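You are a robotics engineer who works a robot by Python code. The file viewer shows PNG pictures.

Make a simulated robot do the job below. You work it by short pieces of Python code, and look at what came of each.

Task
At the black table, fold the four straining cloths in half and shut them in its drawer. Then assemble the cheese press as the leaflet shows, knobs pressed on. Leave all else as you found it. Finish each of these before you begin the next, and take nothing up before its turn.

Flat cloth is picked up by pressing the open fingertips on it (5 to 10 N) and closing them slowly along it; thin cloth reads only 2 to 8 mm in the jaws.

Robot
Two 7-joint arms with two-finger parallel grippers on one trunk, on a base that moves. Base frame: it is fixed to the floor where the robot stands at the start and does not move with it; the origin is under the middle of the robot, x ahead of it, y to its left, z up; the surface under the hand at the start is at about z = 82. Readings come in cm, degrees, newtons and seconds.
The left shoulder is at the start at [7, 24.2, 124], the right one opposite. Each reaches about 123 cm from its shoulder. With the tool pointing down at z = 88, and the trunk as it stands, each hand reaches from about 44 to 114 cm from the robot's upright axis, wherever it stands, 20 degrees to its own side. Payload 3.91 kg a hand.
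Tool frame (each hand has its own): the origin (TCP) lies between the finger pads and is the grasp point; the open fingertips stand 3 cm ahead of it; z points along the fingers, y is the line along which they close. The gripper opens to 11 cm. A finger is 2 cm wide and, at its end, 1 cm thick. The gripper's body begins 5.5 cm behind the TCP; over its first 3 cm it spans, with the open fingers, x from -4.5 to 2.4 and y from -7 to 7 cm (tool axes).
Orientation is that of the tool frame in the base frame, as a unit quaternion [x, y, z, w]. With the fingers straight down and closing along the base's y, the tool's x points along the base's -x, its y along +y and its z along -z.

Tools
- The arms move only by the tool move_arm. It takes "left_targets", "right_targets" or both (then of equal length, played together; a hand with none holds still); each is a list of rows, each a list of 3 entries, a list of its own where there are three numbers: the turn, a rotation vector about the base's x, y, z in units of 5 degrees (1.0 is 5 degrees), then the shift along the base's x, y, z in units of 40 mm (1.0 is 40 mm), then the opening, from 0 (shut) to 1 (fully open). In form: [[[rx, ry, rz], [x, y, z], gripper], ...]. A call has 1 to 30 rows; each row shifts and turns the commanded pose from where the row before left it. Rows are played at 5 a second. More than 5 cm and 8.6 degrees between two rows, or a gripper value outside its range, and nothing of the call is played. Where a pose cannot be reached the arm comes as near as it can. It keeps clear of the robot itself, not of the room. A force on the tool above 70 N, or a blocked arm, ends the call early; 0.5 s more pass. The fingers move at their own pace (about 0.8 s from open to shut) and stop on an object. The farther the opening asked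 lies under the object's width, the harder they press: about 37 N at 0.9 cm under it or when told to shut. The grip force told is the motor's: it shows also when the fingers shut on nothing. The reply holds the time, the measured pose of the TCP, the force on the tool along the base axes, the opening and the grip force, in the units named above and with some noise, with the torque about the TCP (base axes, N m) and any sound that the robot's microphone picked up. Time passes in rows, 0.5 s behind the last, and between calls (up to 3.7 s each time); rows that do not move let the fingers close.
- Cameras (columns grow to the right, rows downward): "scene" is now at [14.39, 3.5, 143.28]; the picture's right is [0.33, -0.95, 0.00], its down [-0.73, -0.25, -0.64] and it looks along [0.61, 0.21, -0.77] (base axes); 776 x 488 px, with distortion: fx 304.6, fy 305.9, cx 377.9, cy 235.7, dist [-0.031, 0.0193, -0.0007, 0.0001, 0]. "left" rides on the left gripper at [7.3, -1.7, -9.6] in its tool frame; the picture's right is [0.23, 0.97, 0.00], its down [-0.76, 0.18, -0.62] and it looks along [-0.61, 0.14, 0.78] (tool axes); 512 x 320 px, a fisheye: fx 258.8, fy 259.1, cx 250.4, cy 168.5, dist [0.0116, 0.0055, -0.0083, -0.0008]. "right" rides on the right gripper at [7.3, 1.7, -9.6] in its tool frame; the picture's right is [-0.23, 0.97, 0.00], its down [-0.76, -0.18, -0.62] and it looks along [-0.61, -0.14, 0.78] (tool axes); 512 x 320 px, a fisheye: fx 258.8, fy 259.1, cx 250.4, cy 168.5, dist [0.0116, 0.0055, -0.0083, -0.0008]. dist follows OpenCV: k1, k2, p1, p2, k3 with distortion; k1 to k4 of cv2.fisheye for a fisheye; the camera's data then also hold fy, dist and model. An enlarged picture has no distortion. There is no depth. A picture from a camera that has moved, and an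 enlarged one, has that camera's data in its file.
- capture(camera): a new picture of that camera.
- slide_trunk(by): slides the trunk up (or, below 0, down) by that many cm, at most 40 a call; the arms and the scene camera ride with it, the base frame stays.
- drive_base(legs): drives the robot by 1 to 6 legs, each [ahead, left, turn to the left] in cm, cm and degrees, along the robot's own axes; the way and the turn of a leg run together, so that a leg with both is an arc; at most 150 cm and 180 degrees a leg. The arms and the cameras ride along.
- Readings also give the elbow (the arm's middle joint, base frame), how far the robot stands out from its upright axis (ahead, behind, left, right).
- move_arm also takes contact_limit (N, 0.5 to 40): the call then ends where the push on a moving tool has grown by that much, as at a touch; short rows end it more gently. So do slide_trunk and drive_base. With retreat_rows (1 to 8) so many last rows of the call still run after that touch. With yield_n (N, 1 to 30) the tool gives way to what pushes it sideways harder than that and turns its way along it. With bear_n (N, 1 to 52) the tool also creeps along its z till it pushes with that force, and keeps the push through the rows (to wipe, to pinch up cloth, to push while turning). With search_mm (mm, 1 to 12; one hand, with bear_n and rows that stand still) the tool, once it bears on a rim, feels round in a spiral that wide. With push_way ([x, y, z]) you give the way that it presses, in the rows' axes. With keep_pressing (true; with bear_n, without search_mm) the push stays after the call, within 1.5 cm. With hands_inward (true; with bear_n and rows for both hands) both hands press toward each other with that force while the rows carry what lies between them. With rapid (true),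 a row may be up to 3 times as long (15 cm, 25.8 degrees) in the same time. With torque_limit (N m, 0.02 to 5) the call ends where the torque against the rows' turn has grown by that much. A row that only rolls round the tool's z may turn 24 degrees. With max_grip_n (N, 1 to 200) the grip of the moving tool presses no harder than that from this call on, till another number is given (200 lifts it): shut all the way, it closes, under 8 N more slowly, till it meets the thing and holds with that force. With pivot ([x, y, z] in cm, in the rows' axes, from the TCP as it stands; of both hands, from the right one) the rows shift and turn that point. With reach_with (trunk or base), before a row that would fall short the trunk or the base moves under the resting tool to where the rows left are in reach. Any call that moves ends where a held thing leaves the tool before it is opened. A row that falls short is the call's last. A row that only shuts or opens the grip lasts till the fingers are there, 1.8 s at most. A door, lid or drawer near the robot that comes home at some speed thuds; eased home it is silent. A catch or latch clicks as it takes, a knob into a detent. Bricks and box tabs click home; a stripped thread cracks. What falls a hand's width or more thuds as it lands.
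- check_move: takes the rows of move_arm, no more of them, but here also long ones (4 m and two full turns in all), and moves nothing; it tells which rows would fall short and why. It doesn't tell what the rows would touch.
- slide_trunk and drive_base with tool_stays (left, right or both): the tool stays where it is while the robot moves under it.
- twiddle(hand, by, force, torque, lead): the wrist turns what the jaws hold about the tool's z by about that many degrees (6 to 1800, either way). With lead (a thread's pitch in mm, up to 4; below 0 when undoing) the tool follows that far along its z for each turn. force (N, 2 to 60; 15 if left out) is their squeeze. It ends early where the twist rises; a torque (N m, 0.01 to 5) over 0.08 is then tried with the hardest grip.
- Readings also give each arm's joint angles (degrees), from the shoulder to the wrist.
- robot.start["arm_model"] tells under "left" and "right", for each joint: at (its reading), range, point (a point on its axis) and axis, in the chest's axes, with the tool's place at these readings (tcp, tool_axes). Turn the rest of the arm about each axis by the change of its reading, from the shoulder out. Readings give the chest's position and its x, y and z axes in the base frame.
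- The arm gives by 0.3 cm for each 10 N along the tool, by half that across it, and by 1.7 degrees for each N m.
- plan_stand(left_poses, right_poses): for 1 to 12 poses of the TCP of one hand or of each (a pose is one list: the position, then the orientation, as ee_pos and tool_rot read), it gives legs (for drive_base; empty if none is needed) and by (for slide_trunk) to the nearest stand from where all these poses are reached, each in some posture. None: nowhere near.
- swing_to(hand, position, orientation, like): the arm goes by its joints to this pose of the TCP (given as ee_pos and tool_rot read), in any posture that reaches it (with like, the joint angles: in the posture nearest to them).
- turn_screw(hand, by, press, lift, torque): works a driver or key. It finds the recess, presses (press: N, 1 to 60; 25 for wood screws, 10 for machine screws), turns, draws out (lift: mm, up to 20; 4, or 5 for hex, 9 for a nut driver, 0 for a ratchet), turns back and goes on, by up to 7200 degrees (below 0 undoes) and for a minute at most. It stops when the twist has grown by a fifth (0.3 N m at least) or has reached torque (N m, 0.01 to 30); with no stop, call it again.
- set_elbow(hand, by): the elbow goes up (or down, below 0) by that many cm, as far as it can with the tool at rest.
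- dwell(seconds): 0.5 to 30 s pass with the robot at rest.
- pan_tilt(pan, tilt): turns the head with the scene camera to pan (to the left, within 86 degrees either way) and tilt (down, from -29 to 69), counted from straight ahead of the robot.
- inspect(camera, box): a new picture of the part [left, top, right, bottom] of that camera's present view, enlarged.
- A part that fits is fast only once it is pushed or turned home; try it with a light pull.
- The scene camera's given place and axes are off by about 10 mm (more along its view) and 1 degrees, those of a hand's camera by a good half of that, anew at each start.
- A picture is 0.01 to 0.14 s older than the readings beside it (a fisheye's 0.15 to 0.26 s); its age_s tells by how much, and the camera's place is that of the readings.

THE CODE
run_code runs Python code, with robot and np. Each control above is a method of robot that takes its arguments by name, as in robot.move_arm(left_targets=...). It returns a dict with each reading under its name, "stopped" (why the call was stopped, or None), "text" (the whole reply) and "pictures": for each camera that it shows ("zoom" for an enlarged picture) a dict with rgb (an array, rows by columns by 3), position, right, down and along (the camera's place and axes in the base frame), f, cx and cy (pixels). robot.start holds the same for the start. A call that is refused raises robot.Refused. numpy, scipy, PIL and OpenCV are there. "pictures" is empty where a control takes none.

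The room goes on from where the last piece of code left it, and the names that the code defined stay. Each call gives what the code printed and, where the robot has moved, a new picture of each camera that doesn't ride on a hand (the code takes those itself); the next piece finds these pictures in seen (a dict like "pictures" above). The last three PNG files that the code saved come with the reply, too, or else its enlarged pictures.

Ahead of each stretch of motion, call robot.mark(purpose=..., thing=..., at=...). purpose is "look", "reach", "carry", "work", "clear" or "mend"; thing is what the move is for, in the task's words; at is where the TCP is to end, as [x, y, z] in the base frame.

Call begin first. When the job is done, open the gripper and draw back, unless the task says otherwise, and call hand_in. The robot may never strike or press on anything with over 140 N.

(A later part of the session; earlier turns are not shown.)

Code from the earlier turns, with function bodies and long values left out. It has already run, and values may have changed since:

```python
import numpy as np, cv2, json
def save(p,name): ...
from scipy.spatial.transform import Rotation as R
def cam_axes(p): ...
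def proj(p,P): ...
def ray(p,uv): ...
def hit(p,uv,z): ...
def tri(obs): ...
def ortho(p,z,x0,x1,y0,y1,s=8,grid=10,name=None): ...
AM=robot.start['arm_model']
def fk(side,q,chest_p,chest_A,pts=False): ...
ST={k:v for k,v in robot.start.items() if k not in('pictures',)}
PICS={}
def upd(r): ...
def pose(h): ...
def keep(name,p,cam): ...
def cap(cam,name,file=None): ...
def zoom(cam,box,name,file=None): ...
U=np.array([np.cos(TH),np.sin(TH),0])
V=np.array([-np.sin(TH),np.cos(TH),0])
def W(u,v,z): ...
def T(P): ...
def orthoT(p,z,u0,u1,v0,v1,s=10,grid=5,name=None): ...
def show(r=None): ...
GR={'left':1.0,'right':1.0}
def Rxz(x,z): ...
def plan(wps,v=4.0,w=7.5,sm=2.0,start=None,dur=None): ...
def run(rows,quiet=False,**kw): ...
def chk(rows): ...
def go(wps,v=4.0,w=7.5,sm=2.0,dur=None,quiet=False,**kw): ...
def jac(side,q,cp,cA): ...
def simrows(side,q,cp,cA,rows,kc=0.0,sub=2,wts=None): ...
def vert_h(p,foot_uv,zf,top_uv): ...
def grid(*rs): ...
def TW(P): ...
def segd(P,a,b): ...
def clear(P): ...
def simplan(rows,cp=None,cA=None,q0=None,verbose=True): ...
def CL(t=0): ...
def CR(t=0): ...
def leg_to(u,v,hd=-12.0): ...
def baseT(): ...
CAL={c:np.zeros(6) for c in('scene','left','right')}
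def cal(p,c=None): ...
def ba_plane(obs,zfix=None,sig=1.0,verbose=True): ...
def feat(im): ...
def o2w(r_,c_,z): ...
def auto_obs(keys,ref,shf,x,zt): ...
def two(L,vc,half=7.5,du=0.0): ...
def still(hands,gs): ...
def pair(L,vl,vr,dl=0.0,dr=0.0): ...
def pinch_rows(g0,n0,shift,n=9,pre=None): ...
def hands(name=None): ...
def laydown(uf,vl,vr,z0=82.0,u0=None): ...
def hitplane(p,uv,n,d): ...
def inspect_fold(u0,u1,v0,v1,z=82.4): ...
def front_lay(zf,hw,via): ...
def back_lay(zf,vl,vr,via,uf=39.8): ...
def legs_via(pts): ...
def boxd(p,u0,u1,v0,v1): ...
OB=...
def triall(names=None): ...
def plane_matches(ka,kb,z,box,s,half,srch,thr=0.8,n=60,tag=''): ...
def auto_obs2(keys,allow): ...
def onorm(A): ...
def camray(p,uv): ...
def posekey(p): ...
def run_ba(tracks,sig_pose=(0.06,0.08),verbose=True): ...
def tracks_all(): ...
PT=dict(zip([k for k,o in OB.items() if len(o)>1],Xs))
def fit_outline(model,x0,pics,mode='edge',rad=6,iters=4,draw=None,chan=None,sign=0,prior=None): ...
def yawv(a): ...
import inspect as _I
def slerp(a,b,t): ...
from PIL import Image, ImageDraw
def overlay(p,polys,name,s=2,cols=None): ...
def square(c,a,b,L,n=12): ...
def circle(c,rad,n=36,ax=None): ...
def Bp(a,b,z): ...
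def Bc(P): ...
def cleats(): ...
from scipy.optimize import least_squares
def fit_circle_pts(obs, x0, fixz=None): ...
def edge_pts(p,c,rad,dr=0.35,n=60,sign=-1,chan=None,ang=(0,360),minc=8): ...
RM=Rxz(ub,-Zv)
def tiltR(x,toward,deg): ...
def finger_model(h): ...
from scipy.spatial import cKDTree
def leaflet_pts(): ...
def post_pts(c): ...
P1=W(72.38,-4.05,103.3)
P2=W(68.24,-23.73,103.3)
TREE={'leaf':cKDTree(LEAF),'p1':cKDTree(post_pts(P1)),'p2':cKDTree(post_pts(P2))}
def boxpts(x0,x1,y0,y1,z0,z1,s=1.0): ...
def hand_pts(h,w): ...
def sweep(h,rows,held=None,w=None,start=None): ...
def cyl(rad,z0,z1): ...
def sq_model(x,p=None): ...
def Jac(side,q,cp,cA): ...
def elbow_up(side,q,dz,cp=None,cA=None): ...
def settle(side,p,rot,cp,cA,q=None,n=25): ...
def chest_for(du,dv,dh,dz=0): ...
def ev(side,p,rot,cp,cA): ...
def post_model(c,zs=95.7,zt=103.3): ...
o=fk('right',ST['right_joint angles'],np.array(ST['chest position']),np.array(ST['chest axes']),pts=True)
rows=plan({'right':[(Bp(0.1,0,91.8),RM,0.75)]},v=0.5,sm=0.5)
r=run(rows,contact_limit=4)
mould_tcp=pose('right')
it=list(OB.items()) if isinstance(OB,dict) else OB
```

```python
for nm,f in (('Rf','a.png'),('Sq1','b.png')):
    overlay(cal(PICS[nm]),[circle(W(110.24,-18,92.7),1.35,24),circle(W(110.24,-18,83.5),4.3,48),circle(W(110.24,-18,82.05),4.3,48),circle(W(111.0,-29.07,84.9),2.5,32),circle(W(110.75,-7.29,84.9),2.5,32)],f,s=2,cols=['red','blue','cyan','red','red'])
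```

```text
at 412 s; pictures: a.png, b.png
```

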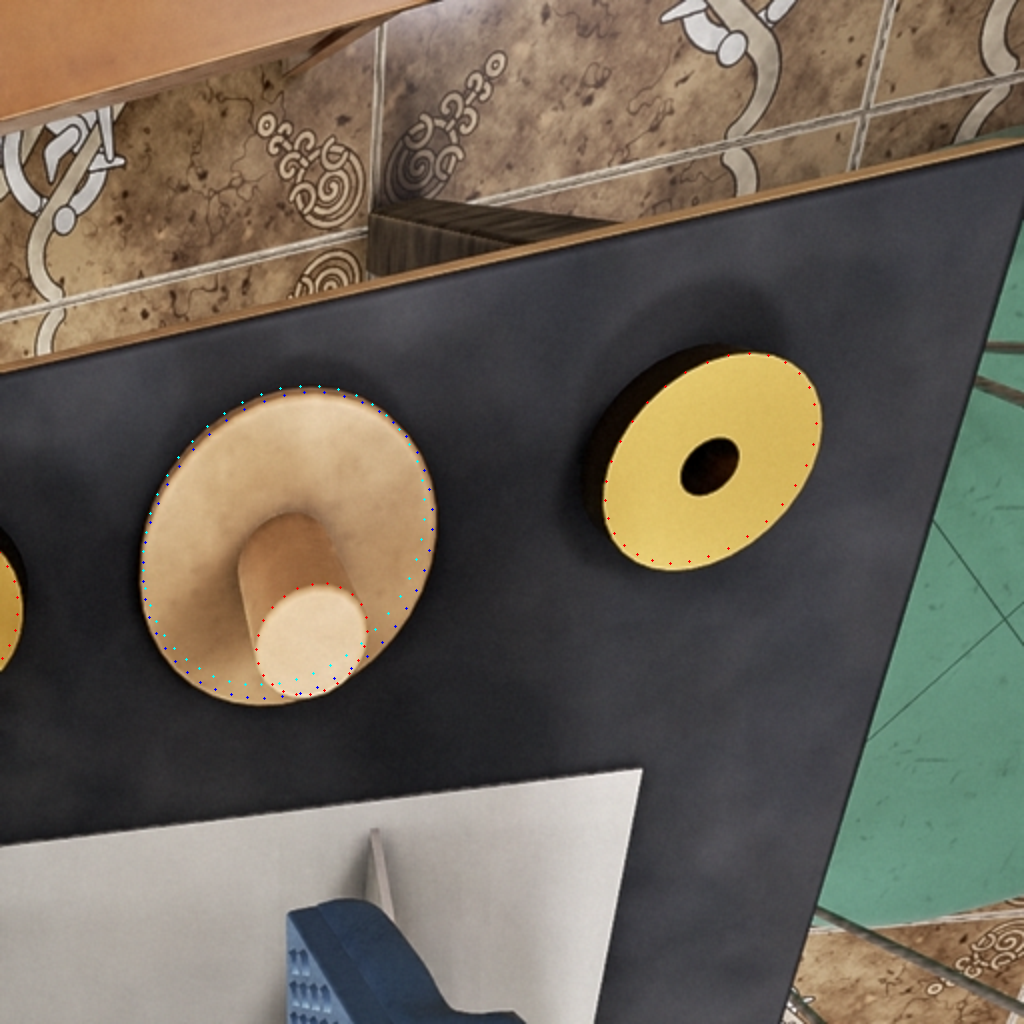

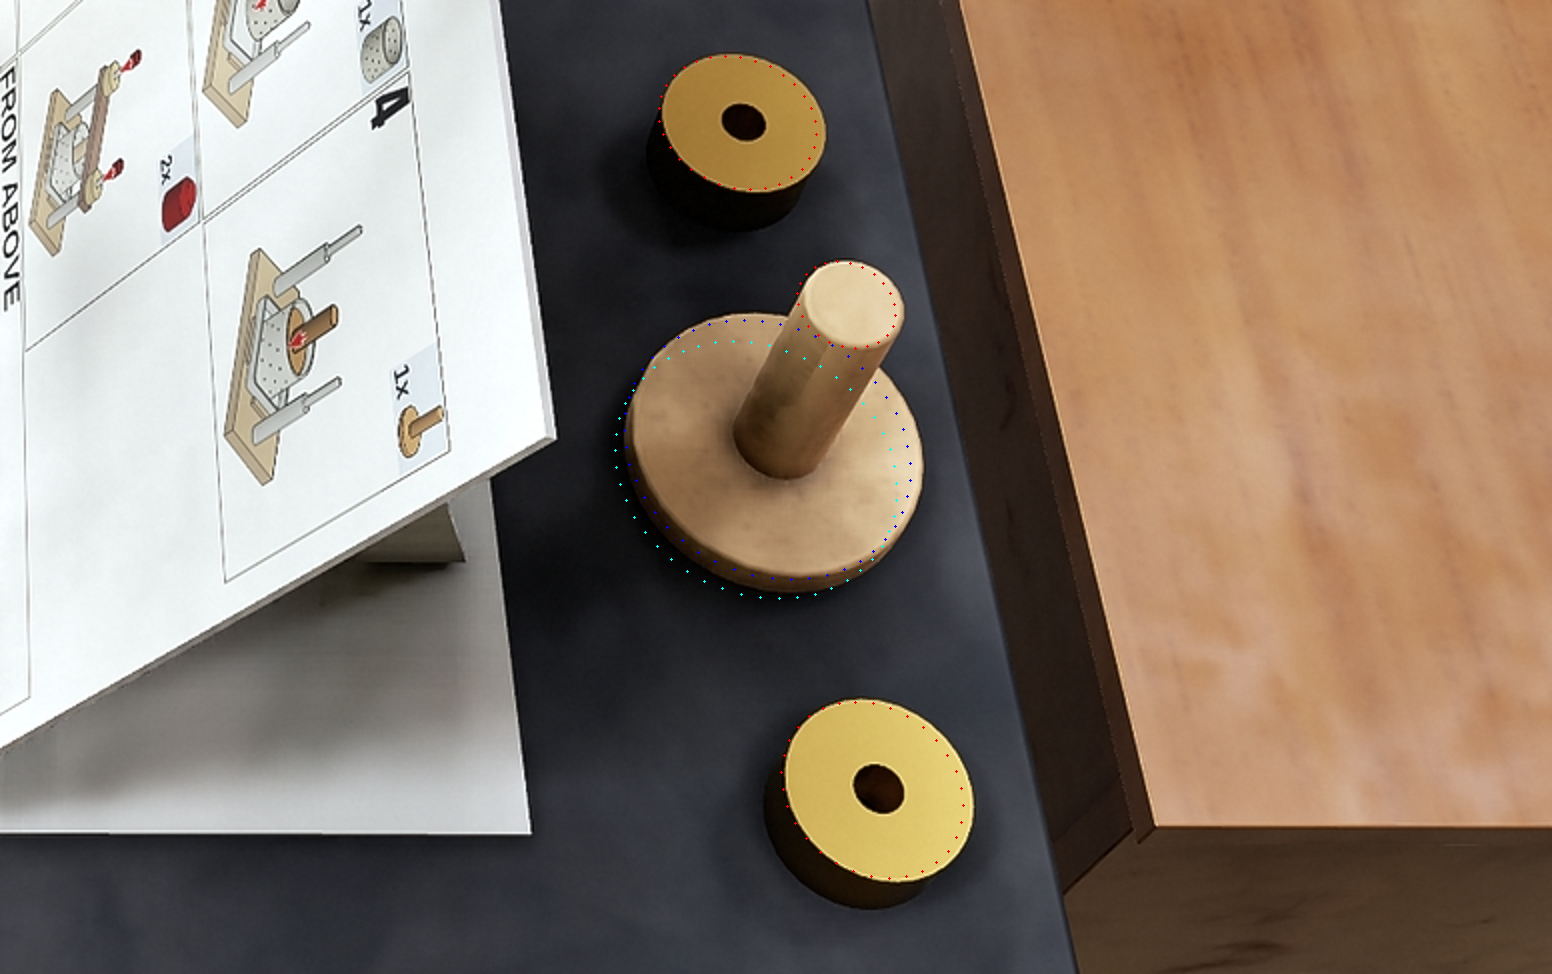

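```python
def simq(h,rows,kc=0.01):
    o=simrows(h,np.array(ST[h+'_joint angles'],float),np.array(ST['chest position']),np.array(ST['chest axes']),rows[h],kc=kc)
    Q=np.array([x[0] for x in o]); rg=np.array(AM[h]['range']); cl=[clear(x[1]) for x in o]
    print(h,'elbow end',T(o[-1][1][3]).round(),{k:round(float(min(c[k] for c in cl)),1) for k in cl[0] if min(c[k] for c in cl)<15},'marg',np.minimum(Q-rg[:,0],rg[:,1]-Q).min(0).round(),'q',Q[-1].round())
fg=W(110.35,-17.9,92.7)
GR['right']=1.0
wp={'right':[(Bp(0.1,0,101),RM,1.0),(W(80,-15,111),RM,0.8),(W(92,-16.5,115.5),RM,0.6),(W(103,-17.5,115),RM,0.5),(fg+np.array([0,0,14]),RM,0.5),(fg+np.array([0,0,5.5]),RM,0.5)]}
rows=plan(wp,v=3.8)
simq('right',rows); sweep('right',rows); print(chk(rows)['text'])
robot.mark(purpose="clear", thing="mould of the cheese press", at=list(map(float,Bp(0.1,0,101))))
r=run({'right':[[[0,0,0],[0,0,0],1.0]]},quiet=True)
cap('right','Rq2'); print(ST['right_grip_width'])
robot.mark(purpose="reach", thing="follower of the cheese press", at=list(map(float,fg)))
rows=plan(wp,v=3.8)
r=run(rows)
hands('a.png')
zoom('scene',[285,225,375,315],'Sz1','b.png')
```

```text
right elbow end [154. -36. 136.] {'post1': 8.9, 'post2': 7.2, 'leaflet': 6.3} marg [ 85.  38.  38.   9.  86.  33. 153.] q [  71.   62. -106.  127.   62.  -70.   -6.]
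right {('fing', 'p1'): (1.9, 1), ('fing', 'p2'): (2.0, 0), ('body', 'p1'): (2.4, 0), ('body', 'p2'): (2.5, 0), ('fing', 'leaf'): (3.9, 12)}
20 rows: every row is in reach
every row is in reach
10.99
left T [ 48.1  -11.11 105.97] F(T) [-0.6  0.2  1.1] w 9.8 gf 0.0 elbowT [  9. -48. 136.] q [55, 72, -76, 120, 85, -66, -47]
right T [110.42 -17.93  98.31] F(T) [-0.1  0.3  0.5] w 5.51 gf 0.1 elbowT [153. -35. 138.] q [78, 60, -114, 127, 63, -67, -4]
  | right joints allow a turn about the tool's z of: [180.0, -170.0]
at 418 s; pictures: scene, a.png, b.png
```

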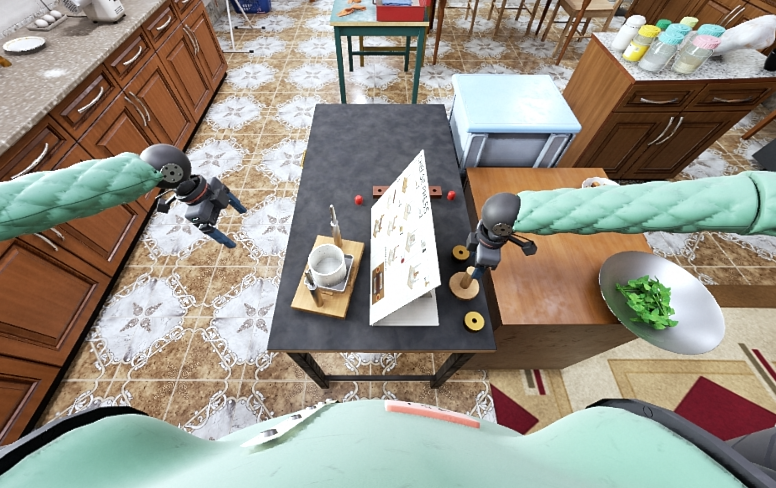

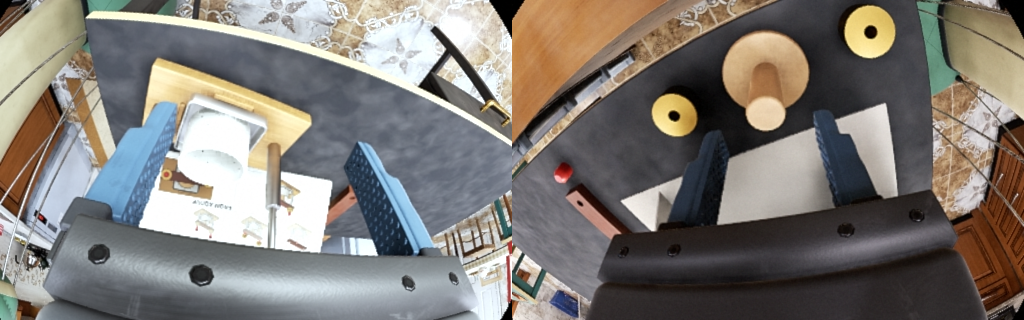

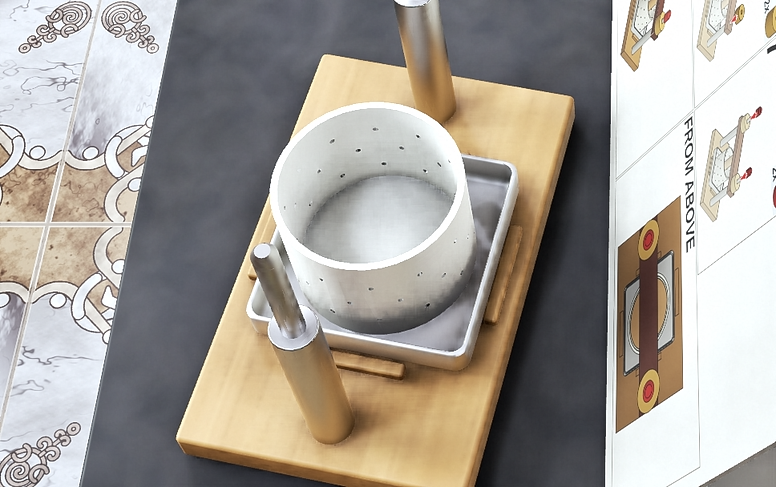

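```python
cap('right','Rf0'); zoom('right',[190,15,320,145],'Rf1'); zoom('right',[120,75,205,160],'Rf2'); zoom('right',[320,0,400,80],'Rf3'); zoom('right',[30,150,110,230],'Rf4')
cap('left','Lf0'); zoom('left',[165,90,295,220],'Lf1')
cap('scene','Sf0'); zoom('scene',[296,238,362,312],'Sf1'); zoom('scene',[310,195,370,255],'Sf2'); zoom('scene',[440,240,495,340],'Sf3')
def sheet(names,file,polys=None,H=400,cols=None):
    ims=[]
    for nm in names:
        p=cal(PICS[nm]); overlay(p,polys or [],'/tmp/_t.png',s=2,cols=cols); im=Image.open('/tmp/_t.png'); ims.append(im.resize((int(im.width*H/im.height),H),Image.LANCZOS))
    out=Image.new('RGB',(sum(i.width for i in ims),H)); x=0
    for i in ims: out.paste(i,(x,0)); x+=i.width
    out.save(file)
sheet(['Rf1','Rf2','Rf3','Rf4'],'a.png'); sheet(['Lf1','Sf1','Sf2'],'b.png'); sheet(['Rq0','Rq1','Lq1'],'c.png')
```

```text
at 418 s; pictures: b.png, _t.png, c.png
```

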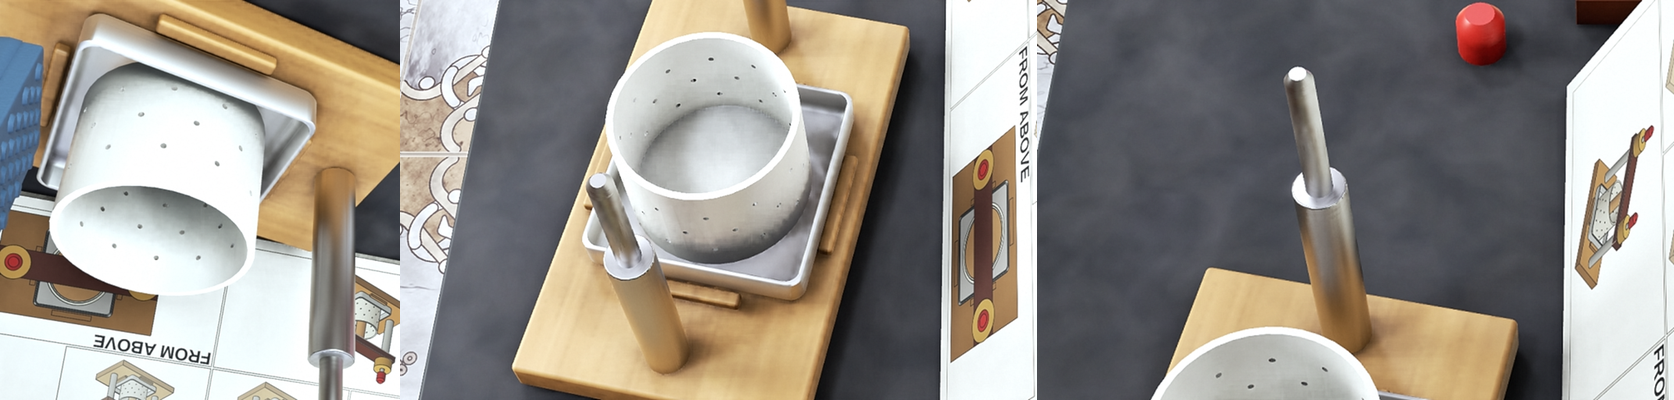

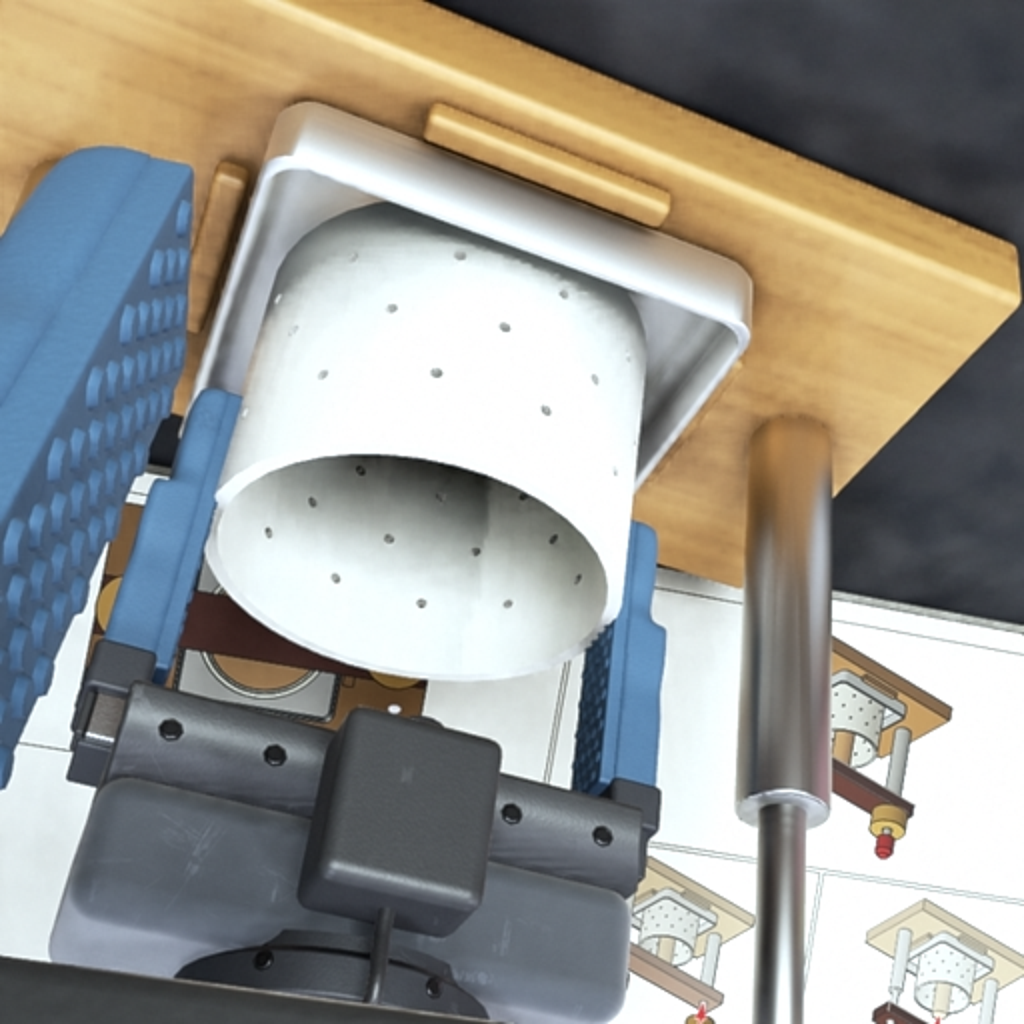

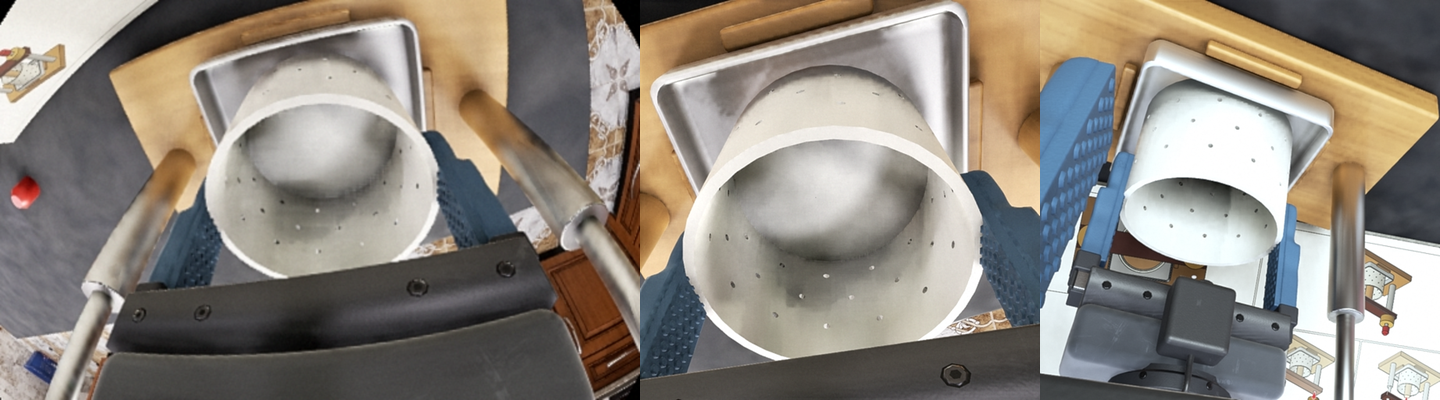

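```python
def edge2(p,c,rad,dr,sign,chan=None,n=40,minc=15,ang=(0,360)):
    H,Wd=p['rgb'].shape[:2]
    pts=edge_pts(p,c,rad,dr=dr,n=n,sign=sign,chan=chan,minc=minc,ang=ang)
    if len(pts)==0: return pts
    return pts[(pts[:,0]>2)&(pts[:,0]<Wd-3)&(pts[:,1]>2)&(pts[:,1]<H-3)]
def single(nm,x0,sign,dr=0.3,chan=None,minc=15,n=40,ang=(0,360),fixr=False):
    p=cal(PICS[nm]); x=np.array(x0,float)
    for it in range(4):
        pts=edge2(p,W(*x[:3]),x[3],dr if it<2 else dr*0.5,sign,chan,n,minc,ang)
        if len(pts)<6: return None,x,9
        Hh=np.array([T(np.ravel(hit(p,uv,x[2])))[:2] for uv in pts])
        f=lambda y: np.r_[np.linalg.norm(Hh-y[:2],axis=1)-y[2],(y[2]-x0[3])*(3 if fixr else 0.3)]
        s=least_squares(f,[x[0],x[1],x[3]],loss='cauchy',f_scale=0.03); x[[0,1,3]]=s.x
    ok=np.abs(s.fun[:-1])<0.05
    return pts[ok],x,float(np.sqrt(np.mean(s.fun[:-1][ok]**2)))
CO=[]
def addc(nm,cid,x0,sign,**k):
    pts,x,e=single(nm,x0,sign,**k)
    print(nm,cid,None if pts is None else len(pts),x.round(2),round(e,3))
    if pts is not None and len(pts)>=8:
        CO[:]=[o for o in CO if not (o[0]==nm and o[1]==cid)]; CO.append((nm,cid,pts))
YEL=(0.6,0.5,-0.3)
for nm in ('Rm2','Sm2'): addc(nm,'m0_in',[109.55,6.1,89.87,4.6],1,dr=0.25)
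addc('Rm4','m0_in',[109.78,6.36,89.87,4.55],1,dr=0.2); addc('Rm5','m0_in',[109.78,6.36,89.87,4.5],1,dr=0.2)
mc=T(Bp(0.1,0,92.7))
addc('Rq1','m1_in',[*mc,4.5],1,dr=0.2,minc=12); addc('Lf1','m1_in',[*mc,4.58],1,dr=0.3,minc=12); addc('Sf1','m1_in',[mc[0]+0.2,mc[1],92.7,4.58],1,dr=0.3,minc=10)
for nm in ('Rf2','Rm3','Rm5','Rm','Sq1','Sp'):
    addc(nm,'r1_out',[110.85,-7.25,85.0,2.57],-1,dr=0.45,chan=YEL); addc(nm,'r1_in',[110.85,-7.25,85.0,0.68],1,dr=0.4,chan=YEL,n=20)
for nm in ('Rf3','Rf','Sq1','Sp'):
    addc(nm,'r2_out',[111.1,-29.05,85.0,2.57],-1,dr=0.45,chan=YEL); addc(nm,'r2_in',[111.1,-29.05,85.0,0.68],1,dr=0.4,chan=YEL,n=20)
for nm in ('Rf1','Rf','Sq1','Sp'):
    addc(nm,'f_top',[110.35,-17.95,92.8,1.35],-1,dr=0.35,n=24)
for nm in ('Rp1','Sf2','St','Lt'): addc(nm,'p1_tip',[72.38,-4.05,103.3,0.33],-1,dr=0.25,n=16)
for nm in ('Rp2','Sf1','Sb','Lb'): addc(nm,'p2_tip',[68.24,-23.73,103.3,0.33],-1,dr=0.25,n=16)
def showco(lst,file):
    ims=[]
    for nm,cid,pts in lst:
        im=Image.fromarray(PICS[nm]['rgb']); lo=pts.min(0); hi=pts.max(0); c=(lo+hi)/2; hw=max((hi-lo).max()*0.75,12)
        s=220/(2*hw); t=im.transform((220,220),Image.AFFINE,(1/s,0,c[0]-hw+0.5,0,1/s,c[1]-hw+0.5),Image.BICUBIC); d=ImageDraw.Draw(t)
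        for a in pts: b=(a-(c-hw))*s; d.ellipse([b[0]-1,b[1]-1,b[0]+1,b[1]+1],fill='red')
        d.text((2,2),nm+' '+cid,fill='cyan'); ims.append(t)
    nc=7; out=Image.new('RGB',(220*nc,220*((len(ims)+nc-1)//nc)))
    for i,t in enumerate(ims): out.paste(t,(220*(i%nc),220*(i//nc)))
    out.save(file)
showco(CO,'a.png')
```

```text
Rm2 m0_in 36 [109.53   6.08  89.87   4.58] 0.011
Sm2 m0_in 36 [109.55   6.07  89.87   4.61] 0.011
Rm4 m0_in 27 [109.79   6.36  89.87   4.54] 0.01
Rm5 m0_in 21 [110.11   6.15  89.87   4.28] 0.021
Rq1 m1_in 23 [ 70.34 -14.03  92.7    4.5 ] 0.012
Lf1 m1_in 3 [ 70.34 -14.02  92.7    4.69] 0.006
Sf1 m1_in 31 [ 70.51 -14.09  92.7    4.59] 0.011
Rf2 r1_out 40 [110.88  -7.37  85.     2.56] 0.007
Rf2 r1_in 20 [110.88  -7.37  85.     0.7 ] 0.004
Rm3 r1_out 29 [111.14  -6.88  85.     2.56] 0.017
Rm3 r1_in 20 [111.13  -6.9   85.     0.66] 0.025
Rm5 r1_out 37 [111.24  -6.58  85.     2.47] 0.016
Rm5 r1_in None [110.85  -7.25  85.     0.68] 9
Rm r1_out 39 [110.67  -7.33  85.     2.59] 0.01
Rm r1_in 20 [110.67  -7.33  85.     0.68] 0.012
Sq1 r1_out 39 [110.9   -7.35  85.     2.59] 0.012
Sq1 r1_in 20 [110.9   -7.35  85.     0.69] 0.009
Sp r1_out 34 [110.85  -7.33  85.     2.58] 0.022
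Sp r1_in 19 [110.85  -7.32  85.     0.69] 0.016
Rf3 r2_out 40 [111.12 -28.89  85.     2.56] 0.005
Rf3 r2_in 20 [111.12 -28.89  85.     0.7 ] 0.005
Rf r2_out 40 [110.94 -29.07  85.     2.59] 0.017
Rf r2_in 20 [110.93 -29.07  85.     0.7 ] 0.015
Sq1 r2_out 40 [111.14 -29.09  85.     2.59] 0.015
Sq1 r2_in 20 [111.14 -29.1   85.     0.69] 0.011
Sp r2_out 36 [111.1  -29.09  85.     2.6 ] 0.017
Sp r2_in 19 [111.1  -29.08  85.     0.69] 0.019
Rf1 f_top 22 [110.51 -17.93  92.8    1.35] 0.016
Rf f_top 23 [110.22 -17.97  92.8    1.35] 0.023
Sq1 f_top 22 [110.4  -18.02  92.8    1.36] 0.014
Sp f_top 23 [110.37 -17.99  92.8    1.36] 0.02
Rp1 p1_tip 13 [ 72.35  -4.38 103.3    0.36] 0.017
Sf2 p1_tip 16 [ 72.45  -3.96 103.3    0.36] 0.008
St p1_tip 11 [ 72.39  -3.99 103.3    0.35] 0.015
Lt p1_tip None [ 72.38  -4.05 103.3    0.33] 9
Rp2 p2_tip 14 [ 68.31 -23.55 103.3    0.35] 0.013
Sf1 p2_tip 13 [ 68.33 -23.58 103.3    0.35] 0.015
Sb p2_tip 14 [ 68.29 -23.6  103.3    0.35] 0.018
Lb p2_tip 11 [ 68.18 -23.67 103.3    0.48] 0.021
at 418 s; pictures: a.png
```

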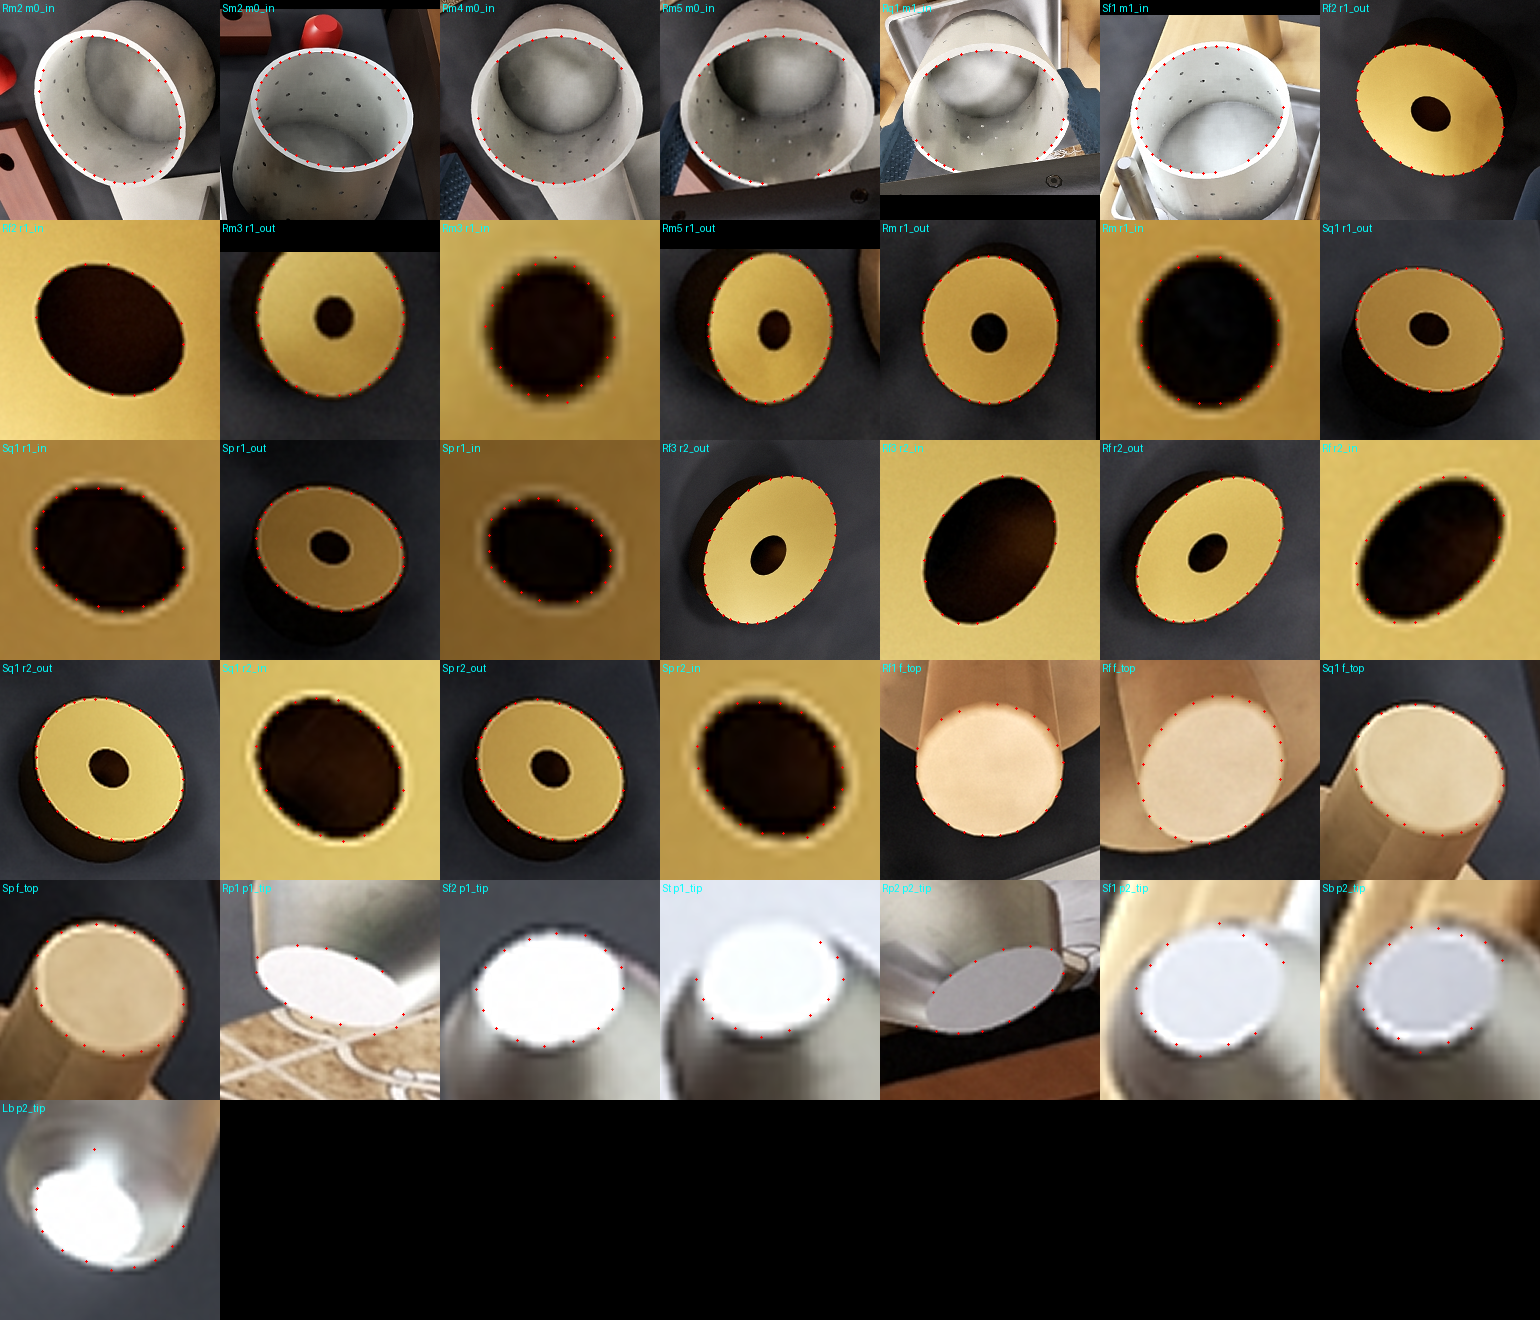

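```python
CO[:]=[o for o in CO if o[0]!='Rm5' and not (o[0]=='Lb' and o[1]=='p2_tip')]
CAL0={k:v.copy() for k,v in CAL.items()}
def camrays(nm,uvs):
    p=PICS[nm]; return np.array([np.ravel(ray(p,uv)) for uv in uvs])   # uncorrected, base frame
print(np.ravel(ray(PICS['Rf1'],(10,10))))
# check how cal acts: position shift and rotation in the camera's own axes
p=PICS['Rf1']; A=cam_axes(p) ; print(np.shape(A))
for i in range(6):
    c=np.zeros(6); c[i]=1.0; q=cal(p,c); q0=cal(p,np.zeros(6))
    A0=np.array([q0['right'],q0['down'],q0['along']]); A1=np.array([q['right'],q['down'],q['along']])
    print(i,(np.array(q['position'])-np.array(q0['position'])).round(3),np.degrees(R.from_matrix(A1.T@A0).as_rotvec()).round(3))
print(np.round(A,3)); print(np.round(R.from_quat(p['quat']).as_matrix(),3))
```

```text
[ 0.06406882  0.21611718 -0.97426308]
(3, 3)
0 [0. 0. 0.] [-0.597 -0.802  0.003]
1 [0. 0. 0.] [-0.626  0.468  0.624]
2 [0. 0. 0.] [-0.502  0.371 -0.781]
3 [-0.597 -0.802  0.003] [0. 0. 0.]
4 [-0.626  0.468  0.624] [0. 0. 0.]
5 [-0.502  0.371 -0.781] [0. 0. 0.]
[[-0.597 -0.802  0.003]
 [-0.626  0.468  0.624]
 [-0.502  0.371 -0.781]]
[[ 0.917 -0.399 -0.002]
 [-0.399 -0.917 -0.002]
 [-0.002  0.002 -1.   ]]
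at 418 s; pictures: none, as the robot has not moved
```

```python
def circ_ba(CO,extra=None,use_pts=True,verbose=True):
    # circle -> (centre id, z id, radius id)
    def ids(cid):
        a,b=cid.split('_')
        cz={'m0':'zm0','m1':'zm1','r1':'zr','r2':'zr'}.get(a,'z'+('p' if a in('p1','p2') else 'k' if a in ('k1','k2') else a)+b)
        rr={'m0':'m','m1':'m','r1':'r','r2':'r','p1':'p','p2':'p','k1':'k','k2':'k'}.get(a,a)+b
        return a,cz,'R'+rr
    names=sorted({o[0] for o in CO})
    ptsobs=[]
    if use_pts:
        for k,o in OB.items():
            if k in ('p2tip','p2sh','p1tip','p1sh','barL','barR','knob1','knob2','cFl','cFr','cRf','cRn','cLf','cLn','cNr'):
                oo={n:uv for n,uv in o.items() if n[0] in 'SL' or n=='Rm'}
                if len(oo)>=2: ptsobs.append((k,oo))
        names=sorted(set(names)|{n for _,o in ptsobs for n in o})
    par={}; x0=[]; sig=[]
    def add(k,v,s):
        v=np.atleast_1d(np.array(v,float)); par[k]=slice(len(x0),len(x0)+len(v)); x0.extend(v); sig.extend(np.broadcast_to(s,v.shape))
    for c in ('scene','left','right'): add(c,CAL0[c],[0.15]*3+([0.25]*3 if c!='right' else [0.35]*3))
    for n in names: add('n'+n,np.zeros(6),[0.07]*3+[0.05]*3 if PICS[n]['cam']!='scene' else [0.08]*3+[0.08]*3)
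    D=[]
    for nm,cid,uv in CO:
        a,cz,rr=ids(cid); d=camrays(nm,uv); D.append((nm,a,cz,rr,d))
        z=ZN[cid]; Hh=np.array([np.ravel(hit(cal(PICS[nm]),u,z)) for u in uv])
        if 'c'+a not in par: add('c'+a,CN[a][:2],5)
        if cz not in par: add(cz,z,3)
        if rr not in par: add(rr,np.linalg.norm(Hh[:,:2]-CN[a][:2],axis=1).mean(),3)
    DP=[]
    for k,o in ptsobs:
        if k not in ('p1tip','p2tip'): add('P'+k,PT[k],5)
        for n,uv in o.items(): DP.append((k,n,camrays(n,[uv])[0]))
    x0=np.array(x0); sig=np.array(sig); AX={n:np.array(cam_axes(PICS[n])) for n in names}
    def res(x):
        g=lambda k:x[par[k]]
        PO={}
        for n in names:
            c=g(PICS[n]['cam'])+g('n'+n); A=AX[n]
            PO[n]=(np.array(PICS[n]['position'])+c[3:]@A,R.from_rotvec(np.radians(c[:3]@A)).as_matrix())
        out=[]
        for nm,a,cz,rr,d in D:
            o,Rm_=PO[nm]; dd=d@Rm_.T; t=(g(cz)[0]-o[2])/dd[:,2]; h=o[:2]+dd[:,:2]*t[:,None]
            e=np.linalg.norm(h-g('c'+a),axis=1)-g(rr)[0]
            out.append(e/(0.012+0.0004*t.mean())/np.sqrt(len(e)/6))
        for k,n,d in DP:
            o,Rm_=PO[n]; dd=Rm_@d
            X=np.r_[g('c'+k[:2]),g('zptip')] if k in ('p1tip','p2tip') else g('P'+k)
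            out.append(np.cross(X-o,dd)/0.09)
        if extra: out.append(np.array(extra(g)))
        out.append((x-x0)/sig)
        return np.concatenate(out)
    s=least_squares(res,x0,max_nfev=20); g=lambda k:s.x[par[k]]
    sd=np.sqrt(np.diag(np.linalg.inv(s.jac.T@s.jac)))
    if verbose:
        print('cost',round(s.cost,1),len(s.fun))
        for k in par:
            if k[0]=='c': print(k,T(np.r_[g(k),0])[:2].round(2),end='; ')
            elif k[0]=='P': print(k,T(g(k)).round(2),end='; ')
            elif k[0] in 'zR': print(k,g(k).round(2),end='; ')
            elif k[0]=='n':
                if np.abs(g(k)).max()>0.12: print(k,g(k).round(2))
            else: print(k,g(k).round(2),'d',(g(k)-CAL0[k]).round(2),'+-',sd[par[k]].round(2))
        print()
    return {k:g(k) for k in par}
ZN={'m0_in':89.87,'m1_in':92.7,'r1_out':85,'r1_in':85,'r2_out':85,'r2_in':85,'f_top':92.8,'p1_tip':103.3,'p2_tip':103.3}
CN={'m0':W(109.6,6.2,0),'m1':Bp(0.1,0,0),'r1':W(110.85,-7.3,0),'r2':W(111.1,-29,0),'f':W(110.4,-18,0),'p1':P1,'p2':P2}
def extra(g):
    p,rr=mould_tcp
    return [(g('zm1')[0]-g('zm0')[0]-2.84)/0.06, rr.inv().apply(np.r_[g('cm1'),g('zm1')]-p)[1]/0.05]
SOL=circ_ba(CO,extra)
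```

```text
cost 58.5 1138
scene [ 0.03  0.55  0.46  0.65 -0.4  -1.37] d [ 0.02  0.04 -0.    0.    0.06 -0.12] +- [0.09 0.1  0.09 0.17 0.15 0.17]
left [-0.31  0.12  0.45 -1.02 -0.41  1.02] d [-0.02  0.02  0.07  0.03 -0.04  0.25] +- [0.14 0.13 0.14 0.13 0.18 0.17]
right [-0.13 -0.65 -0.52 -0.34 -0.03 -1.28] d [ 0.34 -0.2   0.01 -0.12 -0.09 -0.11] +- [0.09 0.09 0.09 0.08 0.14 0.18]
cm0 [109.89   6.49]; zm0 [89.46]; Rmin [4.63]; cm1 [ 70.41 -13.88]; zm1 [92.3]; cr1 [111.13  -7.06]; zr [84.54]; Rrout [2.61]; Rrin [0.7]; cr2 [111.35 -28.98]; cf [110.61 -17.8 ]; zftop [92.4]; Rftop [1.37]; cp1 [72.44 -3.93]; zptip [103.13]; Rptip [0.36]; cp2 [ 68.27 -23.56]; Pp2sh [ 68.31 -23.61  95.48]; Pp1sh [72.52 -3.87 95.41]; PcFl [68.9  -6.53 84.28]; PcFr [74.61 -7.61 84.39]; PcRf [ 77.41 -12.29  84.46]; PcRn [ 76.42 -17.93  84.42]; PcLf [64.38 -9.51 84.35]; PcLn [ 63.24 -15.22  84.56]; PcNr [ 71.86 -20.8   84.53]; Pknob1 [78.28 16.21 83.93]; PbarL [85.83 20.03 83.59]; PbarR [105.9   19.76  83.94]; Pknob2 [111.97  18.37  84.02];
at 418 s; pictures: none, as the robot has not moved
```

```python
def facing(nm,c,half=65):
    d=np.array(PICS[nm]['position'])-c; a=np.degrees(np.arctan2(d@V,d@U)); return (a-half,a+half)
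for nm,x in (('Rm2',[109.53,6.08]),('Sm2',[109.55,6.07]),('Rm4',[109.79,6.36])):
    addc(nm,'m0_bot',[*x,82.1,4.9],-1,dr=0.35,minc=8,ang=facing(nm,W(*x,82)),n=24,fixr=True)
for nm,x in (('Rm2',[109.53,6.08]),('Sm2',[109.55,6.07]),('Rm4',[109.79,6.36])):
    addc(nm,'m0_out',[*x,89.87,4.93],-1,dr=0.15,minc=20)
ZN.update(m0_bot=82.1,m0_out=89.87)
showco([o for o in CO if o[1] in('m0_bot','m0_out')],'a.png')
src_ids="patched"
import types
def circ_ba2(CO,extra):
    # rename the foot circle so that it shares only the centre
    return circ_ba(CO,extra)
# foot: use own z id by a separate object name sharing the centre through a constraint
CO2=[(n,('mb_bot' if c=='m0_bot' else c),p) for n,c,p in CO]; ZN['mb_bot']=82.1; CN['mb']=CN['m0']
def extra(g):
    p,rr=mould_tcp
    return [(g('zm1')[0]-g('zm0')[0]-2.84)/0.06, rr.inv().apply(np.r_[g('cm1'),g('zm1')]-p)[1]/0.05,*((g('cmb')-g('cm0'))/0.005),(g('zmbbot')[0]-82.1)/0.05,(g('Rmbbot')[0]-g('Rmout')[0]+0.03)/0.04]
OBs=OB; OB={k:v for k,v in OBs.items() if k in ('p1tip','p2tip','p1sh','p2sh','barL')}
SOL=circ_ba(CO2,extra); OB=OBs
```

```text
Rm2 m0_bot 24 [109.46   6.21  82.1    4.97] 0.012
Sm2 m0_bot 13 [109.64   6.29  82.1    4.97] 0.009
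Rm4 m0_bot 22 [109.62   6.43  82.1    5.01] 0.008
Rm2 m0_out 35 [109.54   6.08  89.87   4.95] 0.012
Sm2 m0_out 38 [109.55   6.07  89.87   4.97] 0.01
Rm4 m0_out 29 [109.78   6.36  89.87   4.9 ] 0.014
cost 58.5 1218
scene [ 0.09  0.55  0.47  0.68 -0.33 -1.43] d [ 0.09  0.04  0.    0.03  0.13 -0.18] +- [0.09 0.1  0.09 0.17 0.15 0.15]
left [-0.3   0.08  0.39 -1.01 -0.34  1.02] d [-0.01 -0.02  0.01  0.04  0.03  0.25] +- [0.14 0.13 0.14 0.13 0.15 0.16]
right [-0.21 -0.64 -0.47 -0.34 -0.04 -1.36] d [ 0.26 -0.19  0.06 -0.12 -0.1  -0.19] +- [0.08 0.08 0.09 0.08 0.12 0.12]
cm0 [109.91   6.46]; zm0 [89.56]; Rmin [4.63]; cm1 [ 70.46 -13.9 ]; zm1 [92.4]; cr1 [111.15  -7.08]; zr [84.64]; Rrout [2.61]; Rrin [0.7]; cr2 [111.36 -29.  ]; cf [110.63 -17.82]; zftop [92.47]; Rftop [1.37]; cp1 [72.48 -3.95]; zptip [103.2]; Rptip [0.36]; cp2 [ 68.32 -23.58]; cmb [109.91   6.46]; zmbbot [82.09]; Rmbbot [5.02]; Rmout [5.]; Pp2sh [ 68.36 -23.63  95.57]; Pp1sh [72.56 -3.91 95.48]; PbarL [85.88 20.03 83.62];
at 418 s; pictures: a.png
```

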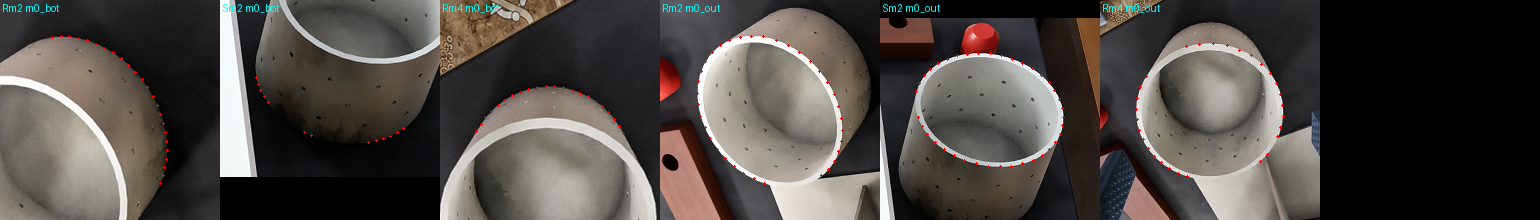

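```python
for c in ('scene','left','right'): CAL[c]=SOL[c].copy()
P1=np.r_[SOL['cp1'],103.2]; P2=np.r_[SOL['cp2'],103.2]; MP=np.r_[SOL['cm1'],92.4]
TREE['p1']=cKDTree(post_pts(P1)); TREE['p2']=cKDTree(post_pts(P2))
fg=np.r_[SOL['cf'],92.3]
r=go({'right':[(fg+np.array([0,0,3.5]),RM,0.5),(fg,RM,0.42)]},v=1.8,sm=1.0,quiet=True)
r=run({'right':[[[0,0,0],[0,0,0],0.1]]},max_grip_n=30); GR['right']=0.1
pR,rR=pose('right'); print(rR.inv().apply(fg-pR),(rR*RM.inv()).as_rotvec()*57.3)
wp={'right':[(fg+np.array([0,0,20]),RM,0.1),(W(105.5,-17.3,122.5),RM,0.1),(W(92,-16,123),RM,0.1),(W(76,-14.3,116),RM,0.1),(np.r_[MP[:2],110],RM,0.1),(np.r_[MP[:2],104.3],RM,0.1)]}
rows=plan(wp,v=3.8)
held=np.vstack([cyl(4.4,8.5,10.25),cyl(1.4,0,8.5)])
simq('right',rows,kc=0); sweep('right',rows,held=held,w=2.8); print(chk(rows)['text'])
```

```text
left T [ 48.09 -11.07 105.95] F(T) [-0.5  0.2  1.2] w 9.8 gf 0.0 elbowT [  9. -48. 136.] q [55, 72, -76, 120, 85, -66, -47]
right T [110.58 -17.83  92.26] F(T) [-1.   0.7  0.7] w 2.71 gf 29.4 elbowT [152. -33. 136.] q [74, 58, -115, 122, 59, -64, -4]
  | left_mean force: [-0.39, 0.35, 1.15]
  | right_mean force: [-0.04, 0.47, 0.69]
  | right joints allow a turn about the tool's z of: [180.0, -180.0]
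[ 0.04298742 -0.01499393 -0.0399217 ] [-0.1356095  -0.08874037  0.05875227]
right elbow end [119. -11. 137.] {'leaflet': 8.1} marg [ 75.  38.  32.   8.  77.  32. 151.] q [  81.   15. -107.  110.   75.  -75.   20.]
right {('held', 'leaf'): (3.9, 10), ('held', 'p2'): (4.4, 22)}
23 rows: every row is in reach
every row is in reach
at 420 s; pictures: scene
```

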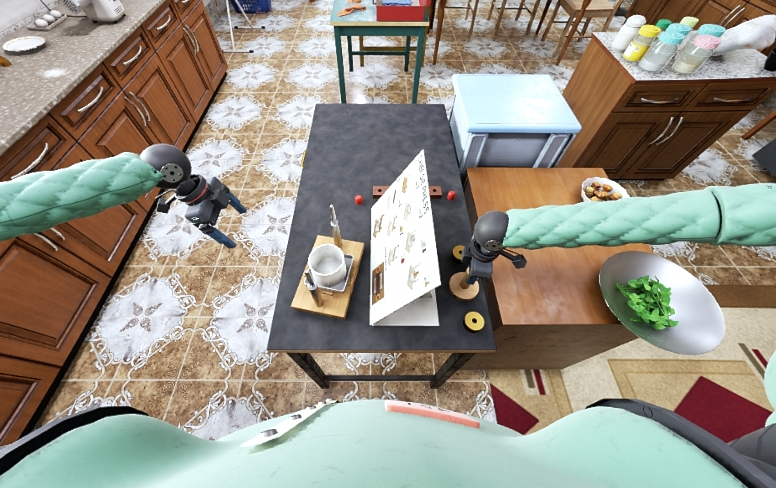

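```python
robot.mark(purpose="carry", thing="follower of the cheese press", at=list(map(float,np.r_[MP[:2],95.4])))
r=run(rows)
```

```text
left T [ 48.07 -11.09 105.95] F(T) [-0.6  0.4  1. ] w 9.8 gf 0.0 elbowT [  9. -48. 136.] q [55, 72, -76, 120, 84, -66, -46]
right T [ 70.44 -13.89 104.25] F(T) [-0.3  0.5 -0.6] w 2.71 gf 28.5 elbowT [119. -11. 137.] q [82, 16, -107, 111, 74, -75, 21]
  | right joints allow a turn about the tool's z of: [170.0, -190.0]
at 425 s; pictures: scene
```

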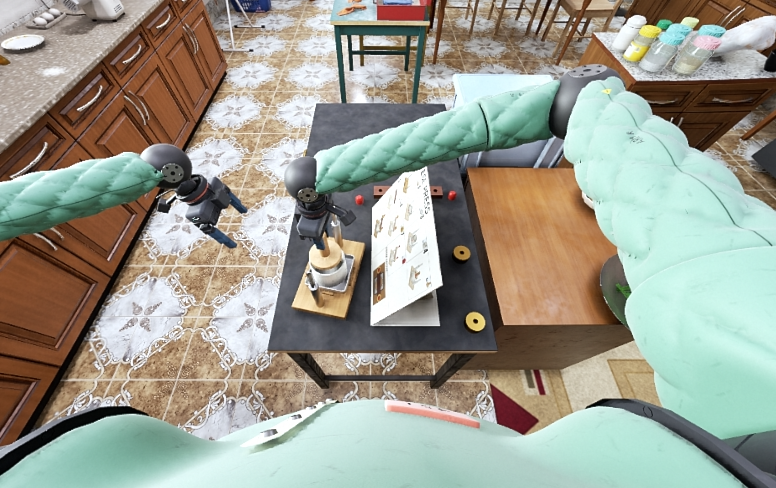

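```python
pR,rR=pose('right'); print(Bc(pR),Bc(MP))
zoom('right',[180,15,330,165],'Rg1'); zoom('left',[150,110,280,240],'Lg6'); zoom('scene',[296,228,362,302],'Sg1')
polys=[circle(MP,5.0,48),circle(pR-[0,0,8.6],4.4,48),circle(pR-[0,0,10.2],4.4,48)]
overlay(cal(PICS['Rg1']),polys,'a.png',s=2,cols=['red','blue','cyan']); overlay(cal(PICS['Lg6']),polys,'b.png',s=2,cols=['red','blue','cyan']); overlay(cal(PICS['Sg1']),polys,'c.png',s=2,cols=['red','blue','cyan'])
```

```text
[1.24048843e-01 2.66313647e-02 1.04250000e+02] [1.43769348e-01 2.12565587e-02 9.24000000e+01]
at 425 s; pictures: a.png, b.png, c.png
```

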